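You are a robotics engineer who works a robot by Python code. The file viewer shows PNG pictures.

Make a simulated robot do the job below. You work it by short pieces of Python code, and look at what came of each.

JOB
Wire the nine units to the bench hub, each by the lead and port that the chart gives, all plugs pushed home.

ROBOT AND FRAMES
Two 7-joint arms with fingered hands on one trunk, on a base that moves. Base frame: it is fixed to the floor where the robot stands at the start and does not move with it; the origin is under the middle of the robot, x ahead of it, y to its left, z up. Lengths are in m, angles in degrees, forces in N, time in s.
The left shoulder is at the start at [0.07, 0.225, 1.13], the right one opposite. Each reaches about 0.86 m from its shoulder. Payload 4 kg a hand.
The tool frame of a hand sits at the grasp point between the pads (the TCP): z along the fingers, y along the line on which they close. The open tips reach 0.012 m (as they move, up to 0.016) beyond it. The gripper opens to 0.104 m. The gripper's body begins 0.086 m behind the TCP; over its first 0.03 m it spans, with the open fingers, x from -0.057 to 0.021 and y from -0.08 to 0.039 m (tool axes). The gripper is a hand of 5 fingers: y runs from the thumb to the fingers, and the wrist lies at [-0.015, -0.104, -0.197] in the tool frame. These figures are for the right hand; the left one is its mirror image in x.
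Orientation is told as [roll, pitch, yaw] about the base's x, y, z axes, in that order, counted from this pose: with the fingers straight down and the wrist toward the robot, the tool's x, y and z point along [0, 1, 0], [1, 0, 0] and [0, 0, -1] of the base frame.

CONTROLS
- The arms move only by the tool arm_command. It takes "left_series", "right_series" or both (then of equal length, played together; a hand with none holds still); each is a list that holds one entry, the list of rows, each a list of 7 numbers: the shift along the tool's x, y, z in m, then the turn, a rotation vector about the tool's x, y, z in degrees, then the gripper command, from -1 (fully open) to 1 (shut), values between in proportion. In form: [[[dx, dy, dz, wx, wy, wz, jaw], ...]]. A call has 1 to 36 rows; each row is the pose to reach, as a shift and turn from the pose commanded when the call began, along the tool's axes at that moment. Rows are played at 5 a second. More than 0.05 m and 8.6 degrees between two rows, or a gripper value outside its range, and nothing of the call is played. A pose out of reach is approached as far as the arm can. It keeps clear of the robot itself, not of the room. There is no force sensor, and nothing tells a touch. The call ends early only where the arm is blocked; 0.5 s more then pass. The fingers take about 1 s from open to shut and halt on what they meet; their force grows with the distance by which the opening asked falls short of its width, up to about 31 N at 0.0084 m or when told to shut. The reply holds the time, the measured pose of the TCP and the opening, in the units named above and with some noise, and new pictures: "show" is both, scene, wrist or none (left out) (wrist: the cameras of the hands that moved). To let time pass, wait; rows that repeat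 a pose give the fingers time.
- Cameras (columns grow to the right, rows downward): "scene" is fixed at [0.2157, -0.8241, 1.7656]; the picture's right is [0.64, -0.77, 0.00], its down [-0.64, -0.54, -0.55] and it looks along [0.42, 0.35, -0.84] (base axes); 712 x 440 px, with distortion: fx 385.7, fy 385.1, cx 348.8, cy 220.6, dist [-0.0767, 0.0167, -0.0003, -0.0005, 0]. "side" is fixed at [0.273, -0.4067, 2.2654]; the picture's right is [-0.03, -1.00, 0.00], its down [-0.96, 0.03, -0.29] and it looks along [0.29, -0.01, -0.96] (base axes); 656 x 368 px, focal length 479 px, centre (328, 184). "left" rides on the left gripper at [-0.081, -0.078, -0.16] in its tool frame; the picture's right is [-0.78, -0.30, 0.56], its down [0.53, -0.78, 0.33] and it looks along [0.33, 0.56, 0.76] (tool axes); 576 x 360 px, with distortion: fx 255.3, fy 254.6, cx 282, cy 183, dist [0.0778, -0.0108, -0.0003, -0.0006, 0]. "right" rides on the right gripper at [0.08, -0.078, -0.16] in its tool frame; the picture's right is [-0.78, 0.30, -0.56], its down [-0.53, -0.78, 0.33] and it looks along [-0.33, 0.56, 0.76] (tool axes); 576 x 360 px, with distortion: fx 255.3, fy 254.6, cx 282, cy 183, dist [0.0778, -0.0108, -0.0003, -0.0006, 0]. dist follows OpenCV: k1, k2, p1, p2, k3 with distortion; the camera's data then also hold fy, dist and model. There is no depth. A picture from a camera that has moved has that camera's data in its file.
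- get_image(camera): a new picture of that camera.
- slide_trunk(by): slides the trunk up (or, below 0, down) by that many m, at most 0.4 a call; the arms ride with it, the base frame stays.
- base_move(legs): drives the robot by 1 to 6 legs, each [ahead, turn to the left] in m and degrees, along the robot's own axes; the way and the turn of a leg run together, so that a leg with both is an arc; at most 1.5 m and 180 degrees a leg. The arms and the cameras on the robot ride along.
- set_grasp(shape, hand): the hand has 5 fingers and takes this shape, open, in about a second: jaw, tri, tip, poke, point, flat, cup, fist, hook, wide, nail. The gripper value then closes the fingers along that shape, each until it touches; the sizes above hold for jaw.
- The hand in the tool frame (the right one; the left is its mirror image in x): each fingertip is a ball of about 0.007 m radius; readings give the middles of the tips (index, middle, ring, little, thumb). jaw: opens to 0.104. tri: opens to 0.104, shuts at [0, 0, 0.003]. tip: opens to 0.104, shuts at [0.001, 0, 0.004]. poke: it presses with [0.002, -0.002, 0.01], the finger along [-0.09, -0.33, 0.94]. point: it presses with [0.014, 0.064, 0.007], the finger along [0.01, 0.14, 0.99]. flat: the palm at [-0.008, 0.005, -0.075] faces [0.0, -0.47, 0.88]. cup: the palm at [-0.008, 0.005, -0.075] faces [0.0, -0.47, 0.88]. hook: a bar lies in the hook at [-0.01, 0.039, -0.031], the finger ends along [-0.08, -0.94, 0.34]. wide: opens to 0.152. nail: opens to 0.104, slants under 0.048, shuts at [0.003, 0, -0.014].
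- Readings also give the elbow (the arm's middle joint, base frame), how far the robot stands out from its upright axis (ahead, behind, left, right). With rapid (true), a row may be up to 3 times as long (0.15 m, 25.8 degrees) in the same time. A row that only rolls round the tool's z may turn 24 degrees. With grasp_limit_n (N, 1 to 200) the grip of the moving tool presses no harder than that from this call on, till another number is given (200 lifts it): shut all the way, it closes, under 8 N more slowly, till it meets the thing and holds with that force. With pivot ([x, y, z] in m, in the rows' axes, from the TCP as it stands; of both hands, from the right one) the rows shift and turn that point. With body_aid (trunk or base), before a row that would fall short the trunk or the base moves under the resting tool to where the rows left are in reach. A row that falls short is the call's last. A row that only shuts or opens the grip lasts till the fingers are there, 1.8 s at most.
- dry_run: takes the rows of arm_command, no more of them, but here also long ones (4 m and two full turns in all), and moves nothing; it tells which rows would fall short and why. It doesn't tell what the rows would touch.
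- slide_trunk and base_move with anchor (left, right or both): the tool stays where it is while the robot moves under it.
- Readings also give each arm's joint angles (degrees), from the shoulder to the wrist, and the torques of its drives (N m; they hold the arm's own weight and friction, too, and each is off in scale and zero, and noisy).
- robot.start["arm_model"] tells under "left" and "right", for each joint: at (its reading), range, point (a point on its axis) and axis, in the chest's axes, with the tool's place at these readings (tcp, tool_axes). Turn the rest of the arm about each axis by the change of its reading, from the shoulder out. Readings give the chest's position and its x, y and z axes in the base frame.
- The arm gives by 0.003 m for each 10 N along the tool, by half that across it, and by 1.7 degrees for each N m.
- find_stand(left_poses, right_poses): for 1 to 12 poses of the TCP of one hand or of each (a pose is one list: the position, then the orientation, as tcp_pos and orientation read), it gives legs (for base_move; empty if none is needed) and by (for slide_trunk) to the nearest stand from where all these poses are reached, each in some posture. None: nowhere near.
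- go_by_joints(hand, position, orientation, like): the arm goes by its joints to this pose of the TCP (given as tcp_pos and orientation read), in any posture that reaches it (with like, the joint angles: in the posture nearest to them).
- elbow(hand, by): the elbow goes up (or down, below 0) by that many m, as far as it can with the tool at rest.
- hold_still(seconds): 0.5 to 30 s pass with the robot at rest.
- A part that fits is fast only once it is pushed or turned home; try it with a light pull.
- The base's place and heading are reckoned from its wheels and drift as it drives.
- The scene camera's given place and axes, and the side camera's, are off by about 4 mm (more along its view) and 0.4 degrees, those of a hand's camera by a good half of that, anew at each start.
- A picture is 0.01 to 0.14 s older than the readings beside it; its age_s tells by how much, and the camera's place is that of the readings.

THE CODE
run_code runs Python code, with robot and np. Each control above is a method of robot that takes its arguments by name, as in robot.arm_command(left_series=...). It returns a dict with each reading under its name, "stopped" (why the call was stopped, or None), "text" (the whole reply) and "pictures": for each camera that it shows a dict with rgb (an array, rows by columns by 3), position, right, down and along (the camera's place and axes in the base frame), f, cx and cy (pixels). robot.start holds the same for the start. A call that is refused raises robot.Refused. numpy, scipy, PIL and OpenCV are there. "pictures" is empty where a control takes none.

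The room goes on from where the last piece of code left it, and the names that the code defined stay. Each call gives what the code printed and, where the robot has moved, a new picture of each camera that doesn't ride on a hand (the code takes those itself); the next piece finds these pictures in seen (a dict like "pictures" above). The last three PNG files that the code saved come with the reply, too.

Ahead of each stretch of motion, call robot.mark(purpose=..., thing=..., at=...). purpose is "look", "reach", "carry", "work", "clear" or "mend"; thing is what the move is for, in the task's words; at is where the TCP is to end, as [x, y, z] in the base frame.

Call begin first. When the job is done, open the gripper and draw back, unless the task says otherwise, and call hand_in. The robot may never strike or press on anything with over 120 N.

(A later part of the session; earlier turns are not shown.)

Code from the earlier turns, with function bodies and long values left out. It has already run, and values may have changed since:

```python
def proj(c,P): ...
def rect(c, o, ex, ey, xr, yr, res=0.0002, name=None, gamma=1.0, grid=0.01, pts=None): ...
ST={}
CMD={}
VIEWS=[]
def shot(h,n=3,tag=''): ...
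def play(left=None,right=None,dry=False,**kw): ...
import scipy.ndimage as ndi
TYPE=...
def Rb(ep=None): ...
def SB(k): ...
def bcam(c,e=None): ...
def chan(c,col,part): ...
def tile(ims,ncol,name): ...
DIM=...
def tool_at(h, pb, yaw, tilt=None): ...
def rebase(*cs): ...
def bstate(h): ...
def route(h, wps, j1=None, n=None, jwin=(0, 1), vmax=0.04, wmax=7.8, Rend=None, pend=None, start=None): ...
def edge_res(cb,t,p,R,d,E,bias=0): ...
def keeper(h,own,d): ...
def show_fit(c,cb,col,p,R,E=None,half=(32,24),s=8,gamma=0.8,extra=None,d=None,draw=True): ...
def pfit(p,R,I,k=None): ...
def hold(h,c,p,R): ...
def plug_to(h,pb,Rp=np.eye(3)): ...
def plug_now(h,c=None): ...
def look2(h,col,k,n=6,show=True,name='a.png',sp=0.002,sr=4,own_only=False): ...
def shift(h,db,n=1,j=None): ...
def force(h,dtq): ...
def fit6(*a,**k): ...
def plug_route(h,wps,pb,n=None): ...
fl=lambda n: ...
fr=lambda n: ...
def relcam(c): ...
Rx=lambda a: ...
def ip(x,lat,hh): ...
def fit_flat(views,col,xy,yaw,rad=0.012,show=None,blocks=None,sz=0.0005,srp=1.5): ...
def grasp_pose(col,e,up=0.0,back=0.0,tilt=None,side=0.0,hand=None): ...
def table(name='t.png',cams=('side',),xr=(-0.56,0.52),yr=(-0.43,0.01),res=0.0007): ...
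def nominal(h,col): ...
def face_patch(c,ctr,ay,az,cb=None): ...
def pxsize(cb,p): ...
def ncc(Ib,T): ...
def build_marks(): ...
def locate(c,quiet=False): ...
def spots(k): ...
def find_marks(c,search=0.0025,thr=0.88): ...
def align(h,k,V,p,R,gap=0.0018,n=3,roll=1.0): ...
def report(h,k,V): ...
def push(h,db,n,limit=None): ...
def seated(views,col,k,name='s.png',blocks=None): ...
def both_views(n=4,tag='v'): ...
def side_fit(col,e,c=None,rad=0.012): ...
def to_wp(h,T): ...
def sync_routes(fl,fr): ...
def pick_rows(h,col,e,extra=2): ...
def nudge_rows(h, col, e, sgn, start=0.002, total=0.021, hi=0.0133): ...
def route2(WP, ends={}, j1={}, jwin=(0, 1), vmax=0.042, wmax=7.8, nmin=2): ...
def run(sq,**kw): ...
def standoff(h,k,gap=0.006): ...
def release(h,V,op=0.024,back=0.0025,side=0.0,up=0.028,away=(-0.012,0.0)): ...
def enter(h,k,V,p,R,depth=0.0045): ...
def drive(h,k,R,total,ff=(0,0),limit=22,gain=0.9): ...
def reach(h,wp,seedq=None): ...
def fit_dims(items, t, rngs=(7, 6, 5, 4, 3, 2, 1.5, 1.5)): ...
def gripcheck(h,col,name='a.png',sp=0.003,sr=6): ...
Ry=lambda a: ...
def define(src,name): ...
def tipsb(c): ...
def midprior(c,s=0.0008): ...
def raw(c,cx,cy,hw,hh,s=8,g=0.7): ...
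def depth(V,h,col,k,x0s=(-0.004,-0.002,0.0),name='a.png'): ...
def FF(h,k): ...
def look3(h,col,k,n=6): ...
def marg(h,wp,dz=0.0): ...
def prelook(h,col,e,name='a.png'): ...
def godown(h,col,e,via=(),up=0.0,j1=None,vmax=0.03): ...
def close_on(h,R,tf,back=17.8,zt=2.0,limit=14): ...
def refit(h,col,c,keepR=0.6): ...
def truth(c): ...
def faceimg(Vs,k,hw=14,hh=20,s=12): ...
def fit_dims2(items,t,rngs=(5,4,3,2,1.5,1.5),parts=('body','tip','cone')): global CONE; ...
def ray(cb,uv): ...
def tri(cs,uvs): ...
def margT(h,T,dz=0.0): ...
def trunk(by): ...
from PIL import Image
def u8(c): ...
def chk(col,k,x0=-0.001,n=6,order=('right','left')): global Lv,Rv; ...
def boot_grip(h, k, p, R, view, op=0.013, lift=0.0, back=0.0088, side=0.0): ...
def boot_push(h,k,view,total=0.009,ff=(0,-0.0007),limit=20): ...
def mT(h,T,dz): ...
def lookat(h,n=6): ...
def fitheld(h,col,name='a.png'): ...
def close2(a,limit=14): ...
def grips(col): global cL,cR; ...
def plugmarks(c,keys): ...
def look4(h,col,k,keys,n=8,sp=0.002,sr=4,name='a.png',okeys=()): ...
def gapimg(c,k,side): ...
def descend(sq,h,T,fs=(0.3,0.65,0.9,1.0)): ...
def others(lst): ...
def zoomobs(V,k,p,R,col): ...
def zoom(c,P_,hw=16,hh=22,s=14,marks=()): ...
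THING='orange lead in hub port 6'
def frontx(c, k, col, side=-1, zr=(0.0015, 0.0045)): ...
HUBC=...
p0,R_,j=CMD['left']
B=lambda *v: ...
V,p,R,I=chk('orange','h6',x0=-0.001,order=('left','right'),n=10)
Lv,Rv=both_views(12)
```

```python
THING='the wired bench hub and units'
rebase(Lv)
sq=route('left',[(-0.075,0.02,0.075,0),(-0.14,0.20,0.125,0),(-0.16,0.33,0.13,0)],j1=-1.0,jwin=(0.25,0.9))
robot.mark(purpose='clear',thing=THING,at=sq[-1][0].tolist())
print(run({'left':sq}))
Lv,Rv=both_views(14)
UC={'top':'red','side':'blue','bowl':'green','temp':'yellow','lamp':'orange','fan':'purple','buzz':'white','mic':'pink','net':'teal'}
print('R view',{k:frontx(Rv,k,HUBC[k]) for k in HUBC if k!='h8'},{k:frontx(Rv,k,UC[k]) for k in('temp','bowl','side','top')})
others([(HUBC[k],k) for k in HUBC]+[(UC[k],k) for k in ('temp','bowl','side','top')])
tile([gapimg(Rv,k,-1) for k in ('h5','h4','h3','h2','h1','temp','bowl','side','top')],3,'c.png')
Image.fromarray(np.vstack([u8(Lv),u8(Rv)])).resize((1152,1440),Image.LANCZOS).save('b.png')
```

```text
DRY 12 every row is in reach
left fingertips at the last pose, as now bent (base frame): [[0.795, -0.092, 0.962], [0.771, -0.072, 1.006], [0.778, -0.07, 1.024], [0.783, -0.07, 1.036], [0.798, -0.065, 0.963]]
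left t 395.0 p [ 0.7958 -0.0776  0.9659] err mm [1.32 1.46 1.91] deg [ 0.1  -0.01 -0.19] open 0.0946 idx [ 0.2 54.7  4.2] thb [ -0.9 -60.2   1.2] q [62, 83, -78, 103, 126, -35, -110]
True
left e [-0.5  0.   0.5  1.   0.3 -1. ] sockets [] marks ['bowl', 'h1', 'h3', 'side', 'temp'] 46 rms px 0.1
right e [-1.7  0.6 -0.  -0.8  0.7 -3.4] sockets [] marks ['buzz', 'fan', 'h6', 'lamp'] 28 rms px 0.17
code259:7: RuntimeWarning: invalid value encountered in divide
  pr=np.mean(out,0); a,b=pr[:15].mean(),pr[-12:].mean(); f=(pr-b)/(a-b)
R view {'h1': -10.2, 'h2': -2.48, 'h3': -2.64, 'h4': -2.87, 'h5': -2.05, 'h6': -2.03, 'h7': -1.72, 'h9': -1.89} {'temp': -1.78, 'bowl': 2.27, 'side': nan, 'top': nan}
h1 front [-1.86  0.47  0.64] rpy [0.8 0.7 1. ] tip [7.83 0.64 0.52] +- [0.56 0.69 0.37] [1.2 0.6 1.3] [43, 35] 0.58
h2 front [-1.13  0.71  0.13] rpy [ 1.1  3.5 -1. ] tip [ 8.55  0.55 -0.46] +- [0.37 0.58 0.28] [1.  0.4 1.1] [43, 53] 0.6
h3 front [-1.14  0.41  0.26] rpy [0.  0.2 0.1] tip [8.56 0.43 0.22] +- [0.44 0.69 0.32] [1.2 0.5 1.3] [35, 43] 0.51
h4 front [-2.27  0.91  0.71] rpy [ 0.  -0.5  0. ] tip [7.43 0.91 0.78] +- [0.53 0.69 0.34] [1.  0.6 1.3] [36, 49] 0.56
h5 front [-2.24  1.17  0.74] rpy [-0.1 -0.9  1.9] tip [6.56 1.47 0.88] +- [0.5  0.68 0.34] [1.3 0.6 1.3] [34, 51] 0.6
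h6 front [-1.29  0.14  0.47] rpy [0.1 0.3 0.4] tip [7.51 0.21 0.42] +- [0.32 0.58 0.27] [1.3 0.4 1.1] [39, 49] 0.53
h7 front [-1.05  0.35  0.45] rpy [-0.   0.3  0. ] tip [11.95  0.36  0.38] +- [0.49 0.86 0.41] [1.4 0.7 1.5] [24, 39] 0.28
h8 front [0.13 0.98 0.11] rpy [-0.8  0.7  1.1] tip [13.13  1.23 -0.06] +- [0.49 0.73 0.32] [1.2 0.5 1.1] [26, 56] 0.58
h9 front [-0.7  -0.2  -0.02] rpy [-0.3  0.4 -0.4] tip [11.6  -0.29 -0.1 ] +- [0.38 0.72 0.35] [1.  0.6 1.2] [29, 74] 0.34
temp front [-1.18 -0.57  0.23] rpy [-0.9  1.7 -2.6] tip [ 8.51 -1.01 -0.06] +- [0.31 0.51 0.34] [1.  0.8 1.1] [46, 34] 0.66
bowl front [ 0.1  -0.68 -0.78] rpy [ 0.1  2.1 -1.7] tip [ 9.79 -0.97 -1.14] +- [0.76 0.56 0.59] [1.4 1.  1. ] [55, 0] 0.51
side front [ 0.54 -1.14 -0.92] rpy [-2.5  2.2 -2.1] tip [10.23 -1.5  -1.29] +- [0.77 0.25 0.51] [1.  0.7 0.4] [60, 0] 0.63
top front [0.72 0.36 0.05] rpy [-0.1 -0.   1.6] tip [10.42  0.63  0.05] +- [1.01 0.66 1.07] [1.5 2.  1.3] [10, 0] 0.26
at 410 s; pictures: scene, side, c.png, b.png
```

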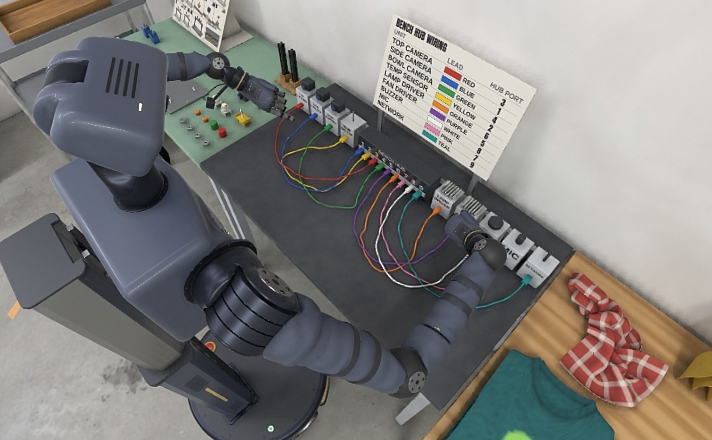

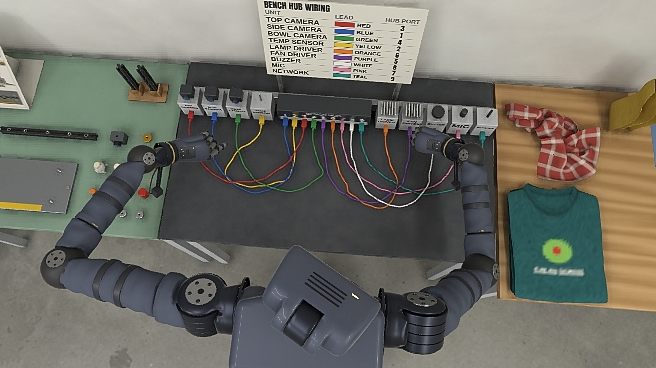

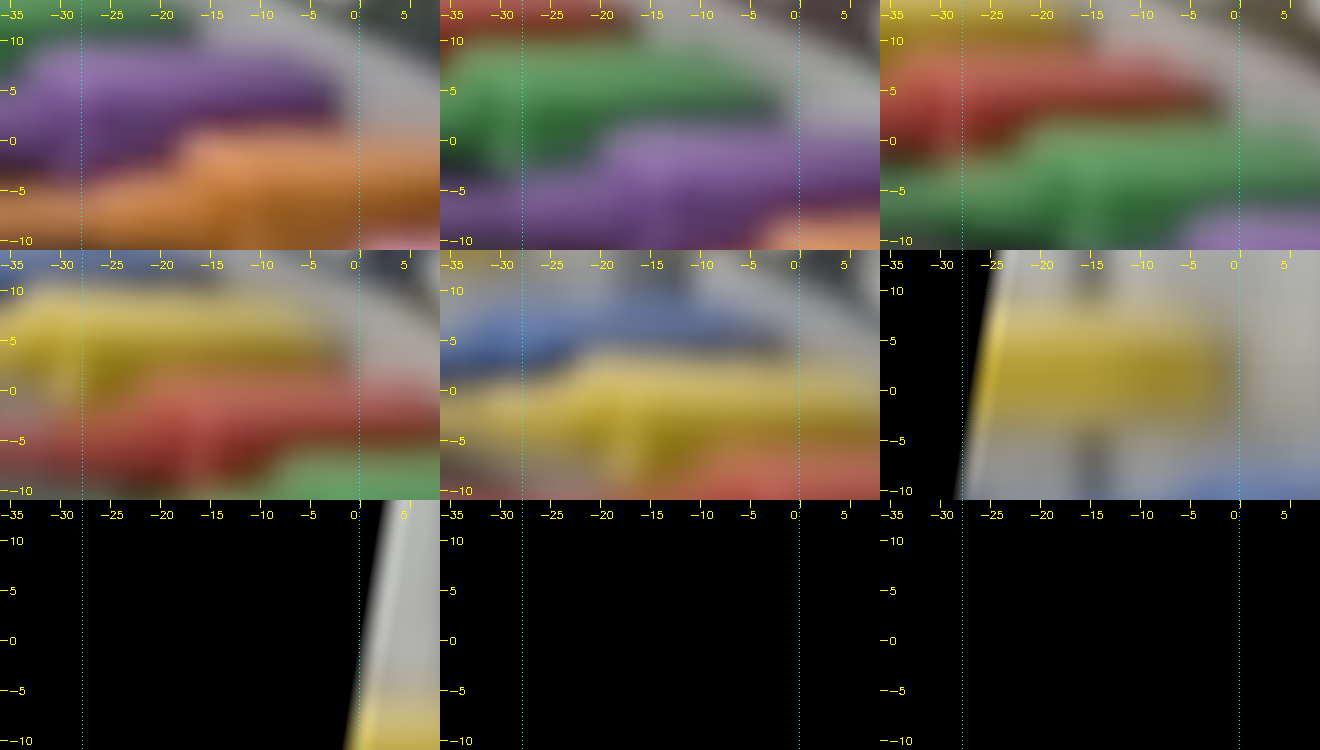

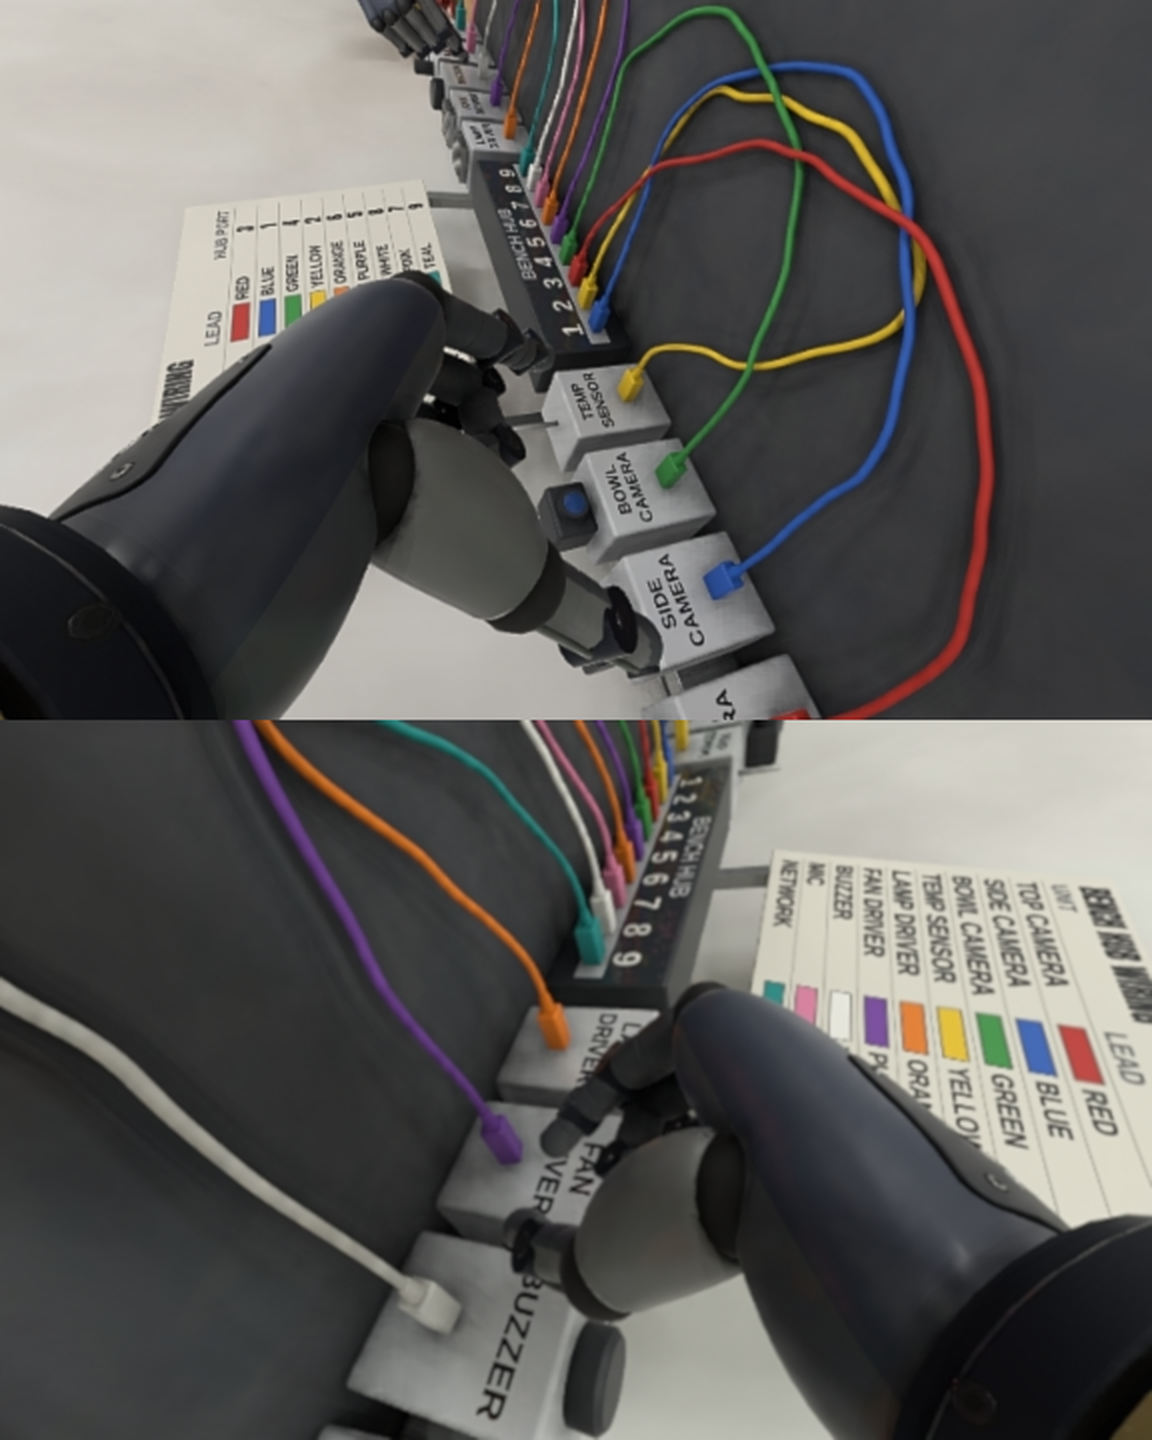

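```python
rebase(Rv)
sq=route('right',[(-0.085,-0.34,0.085,0),(-0.16,-0.44,0.13,0)],j1=-1.0,jwin=(0.3,0.95))
robot.mark(purpose='clear',thing=THING,at=sq[-1][0].tolist())
print(run({'right':sq}))
Lv,Rv=both_views(8)
Image.fromarray(u8(Rv)).resize((1728,1080),Image.LANCZOS).save('b.png')
tile([gapimg(Rv,k,-1) for k in ('mic','buzz','fan','lamp','h9','h7')],3,'c.png')
c=shot('side',6); VIEWS.pop()
tile([rect(bcam(c),[0,0,0.006],[0,-1,0],[1,0,0],(-0.48,0.56),(-0.09,0.08),0.0006,gamma=0.8,grid=0.05)],1,'t.png')
```

```text
DRY 6 every row is in reach
right fingertips at the last pose, as now bent (base frame): [[0.709, -0.825, 0.961], [0.68, -0.844, 1.005], [0.687, -0.848, 1.022], [0.692, -0.85, 1.034], [0.704, -0.862, 0.962]]
right t 413.1 p [ 0.7047 -0.8414  0.9635] err mm [ 1.38  0.63 -0.49] deg [0.   0.   0.31] open 0.0942 idx [ 0.3 56.3  3.1] thb [ -0.3 -57.8   2.1] q [6, 58, 6, 95, 98, -68, -105]
True
left e [-0.4 -0.   0.5  1.   0.2 -0.9] sockets [] marks ['bowl', 'h1', 'h3', 'side', 'temp'] 46 rms px 0.1
right e [-1.4 -0.2  1.2  0.7 -0.3 -1. ] sockets [] marks ['buzz', 'fan', 'lamp', 'mic', 'net'] 63 rms px 0.12
at 427 s; pictures: scene, side, b.png, c.png, t.png
```

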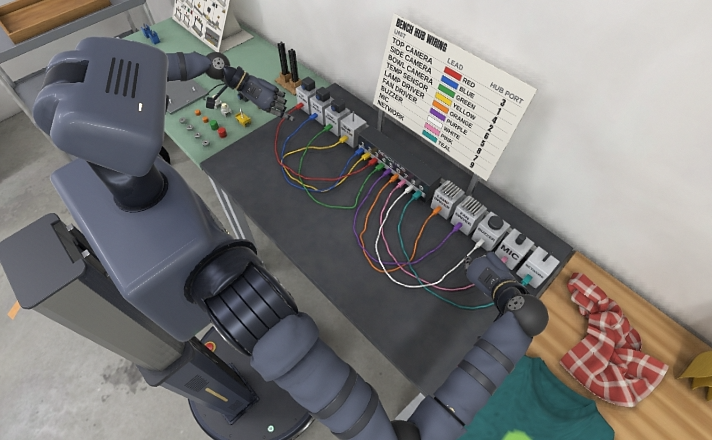

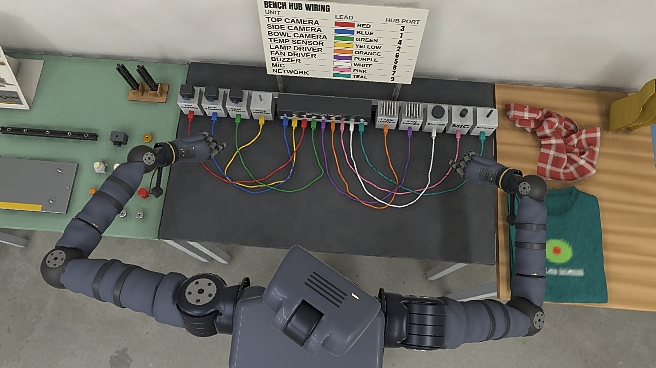

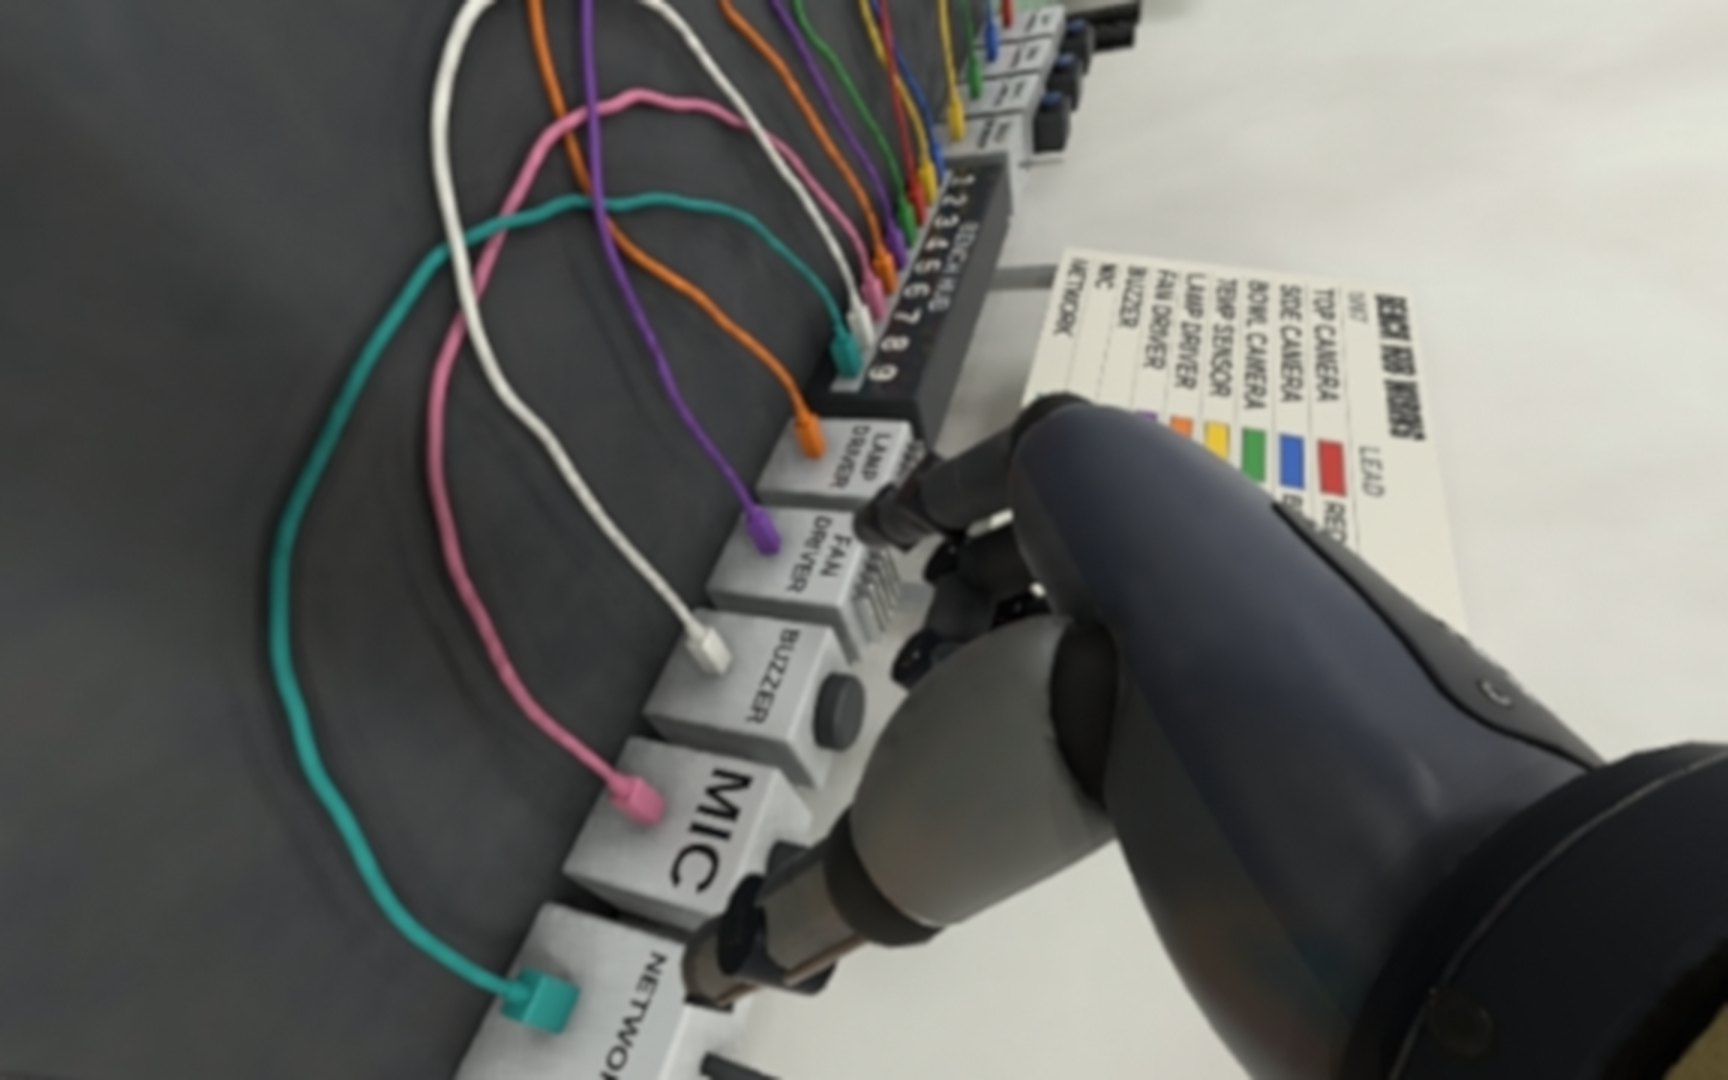

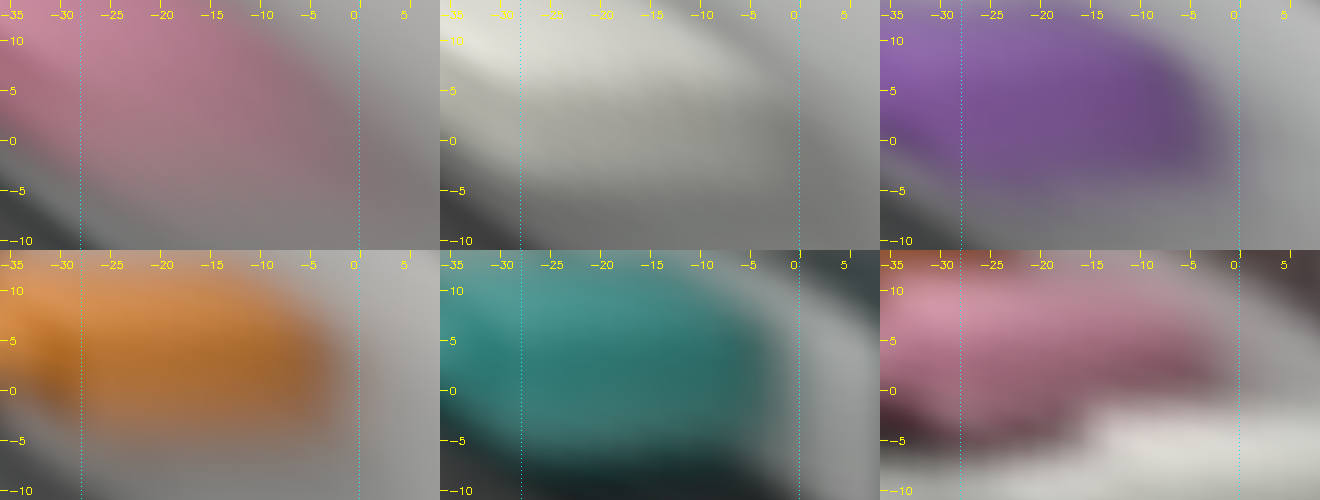

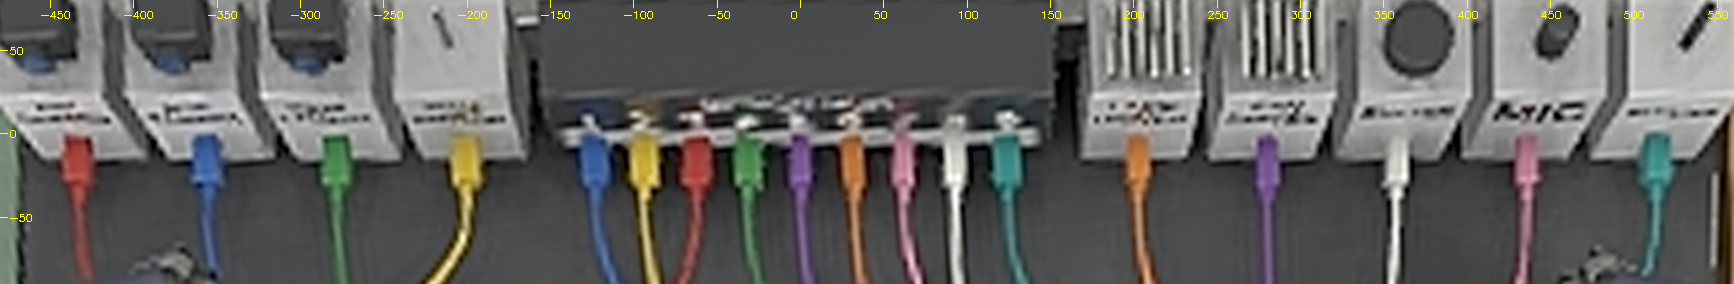

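```python
S0=robot.start['pictures']; print(list(S0))
now={k:robot.get_image(camera=k)['pictures'][k]['rgb'] for k in ('side','scene')}
a=np.vstack([np.asarray(S0['side']['rgb'],np.uint8),np.asarray(now['side'],np.uint8)]); Image.fromarray(a).resize((1312,1472),Image.LANCZOS).save('a.png')
a=np.vstack([np.asarray(S0['scene']['rgb'],np.uint8),np.asarray(now['scene'],np.uint8)]); Image.fromarray(a).resize((1282,1584),Image.LANCZOS).save('b.png')
```

```text
['scene', 'right', 'left', 'side']
at 430 s; pictures: a.png, b.png
```

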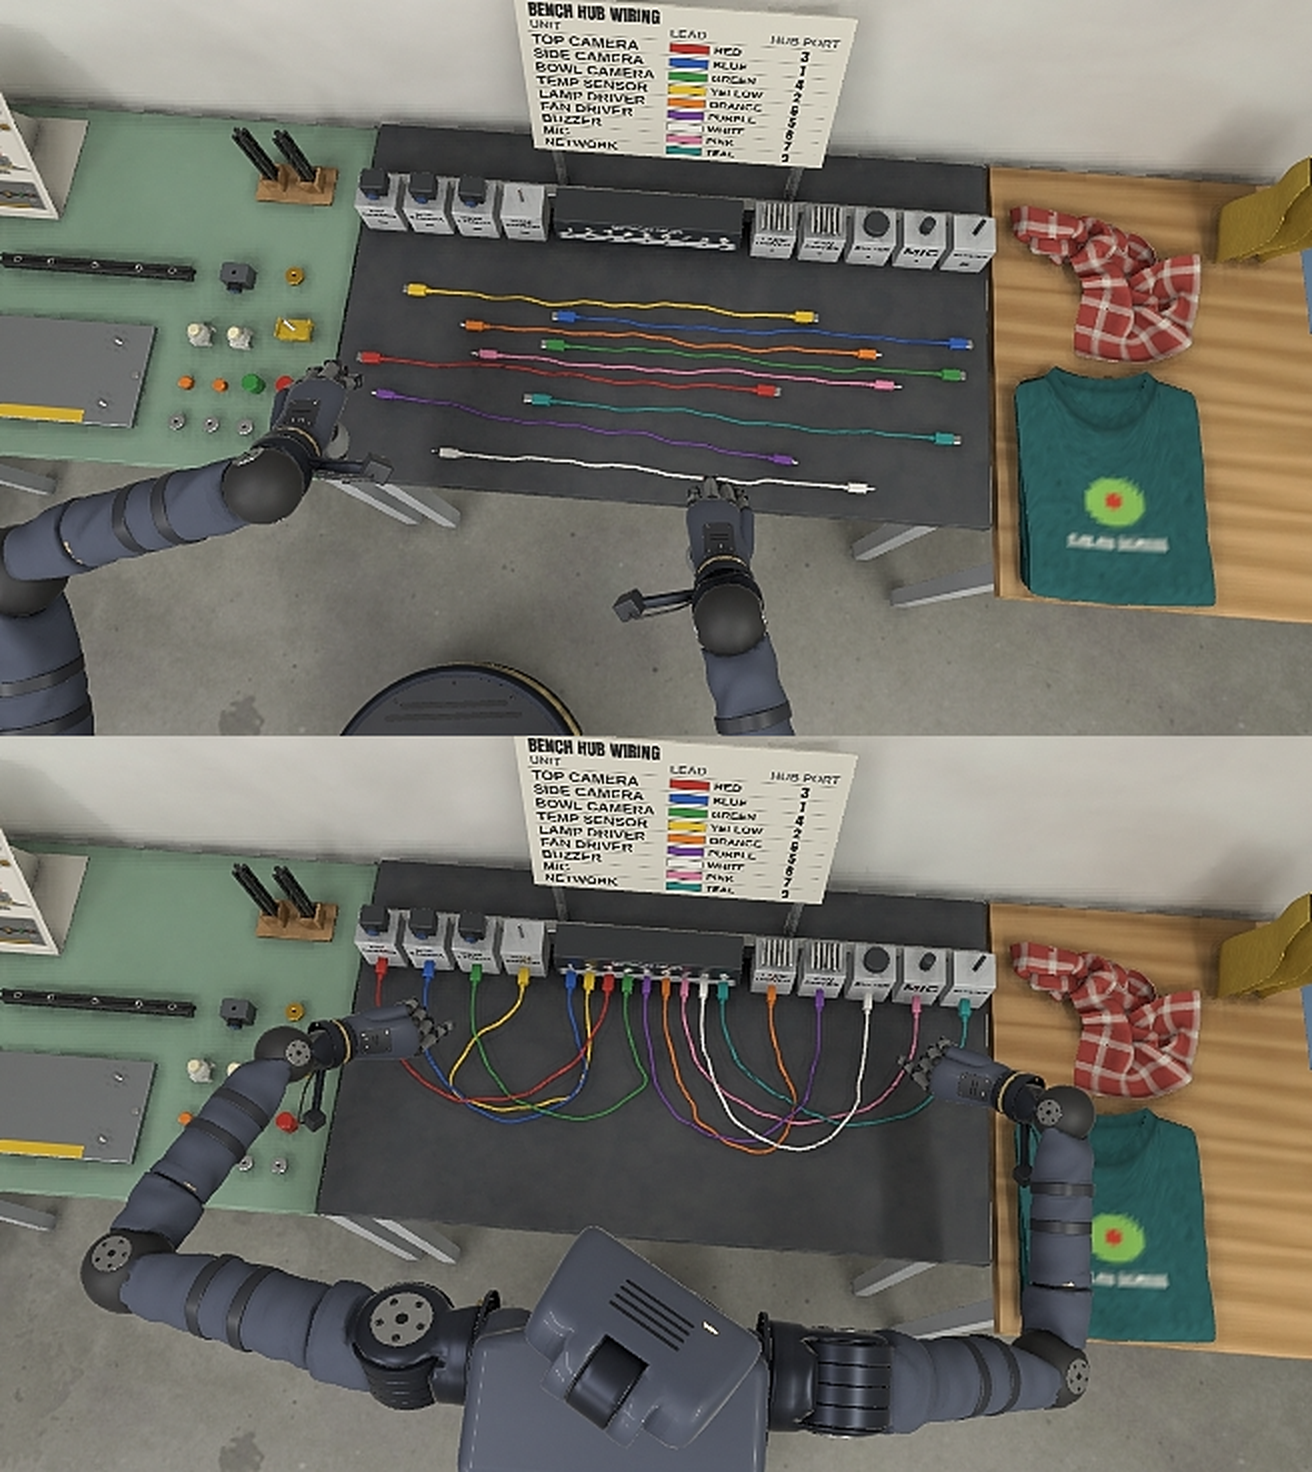

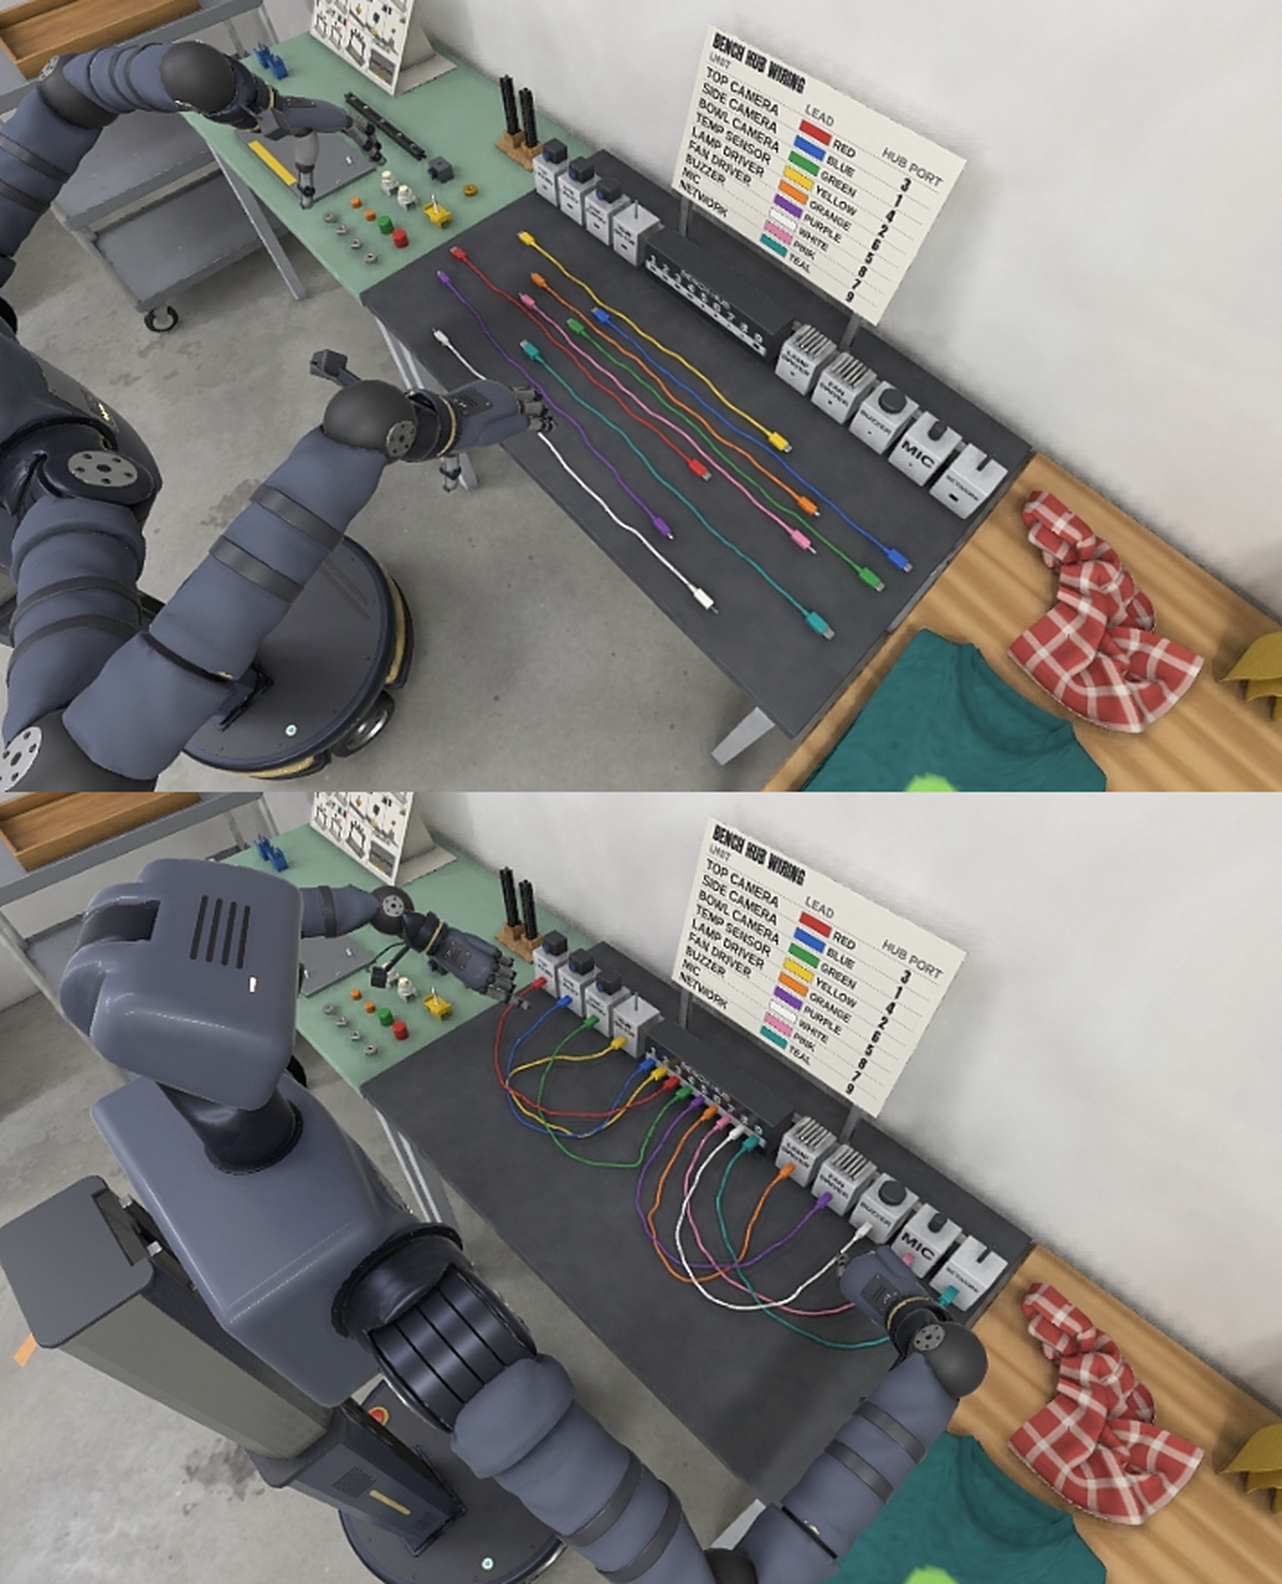

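Request:
hand_in()

```text
Handed in.
```

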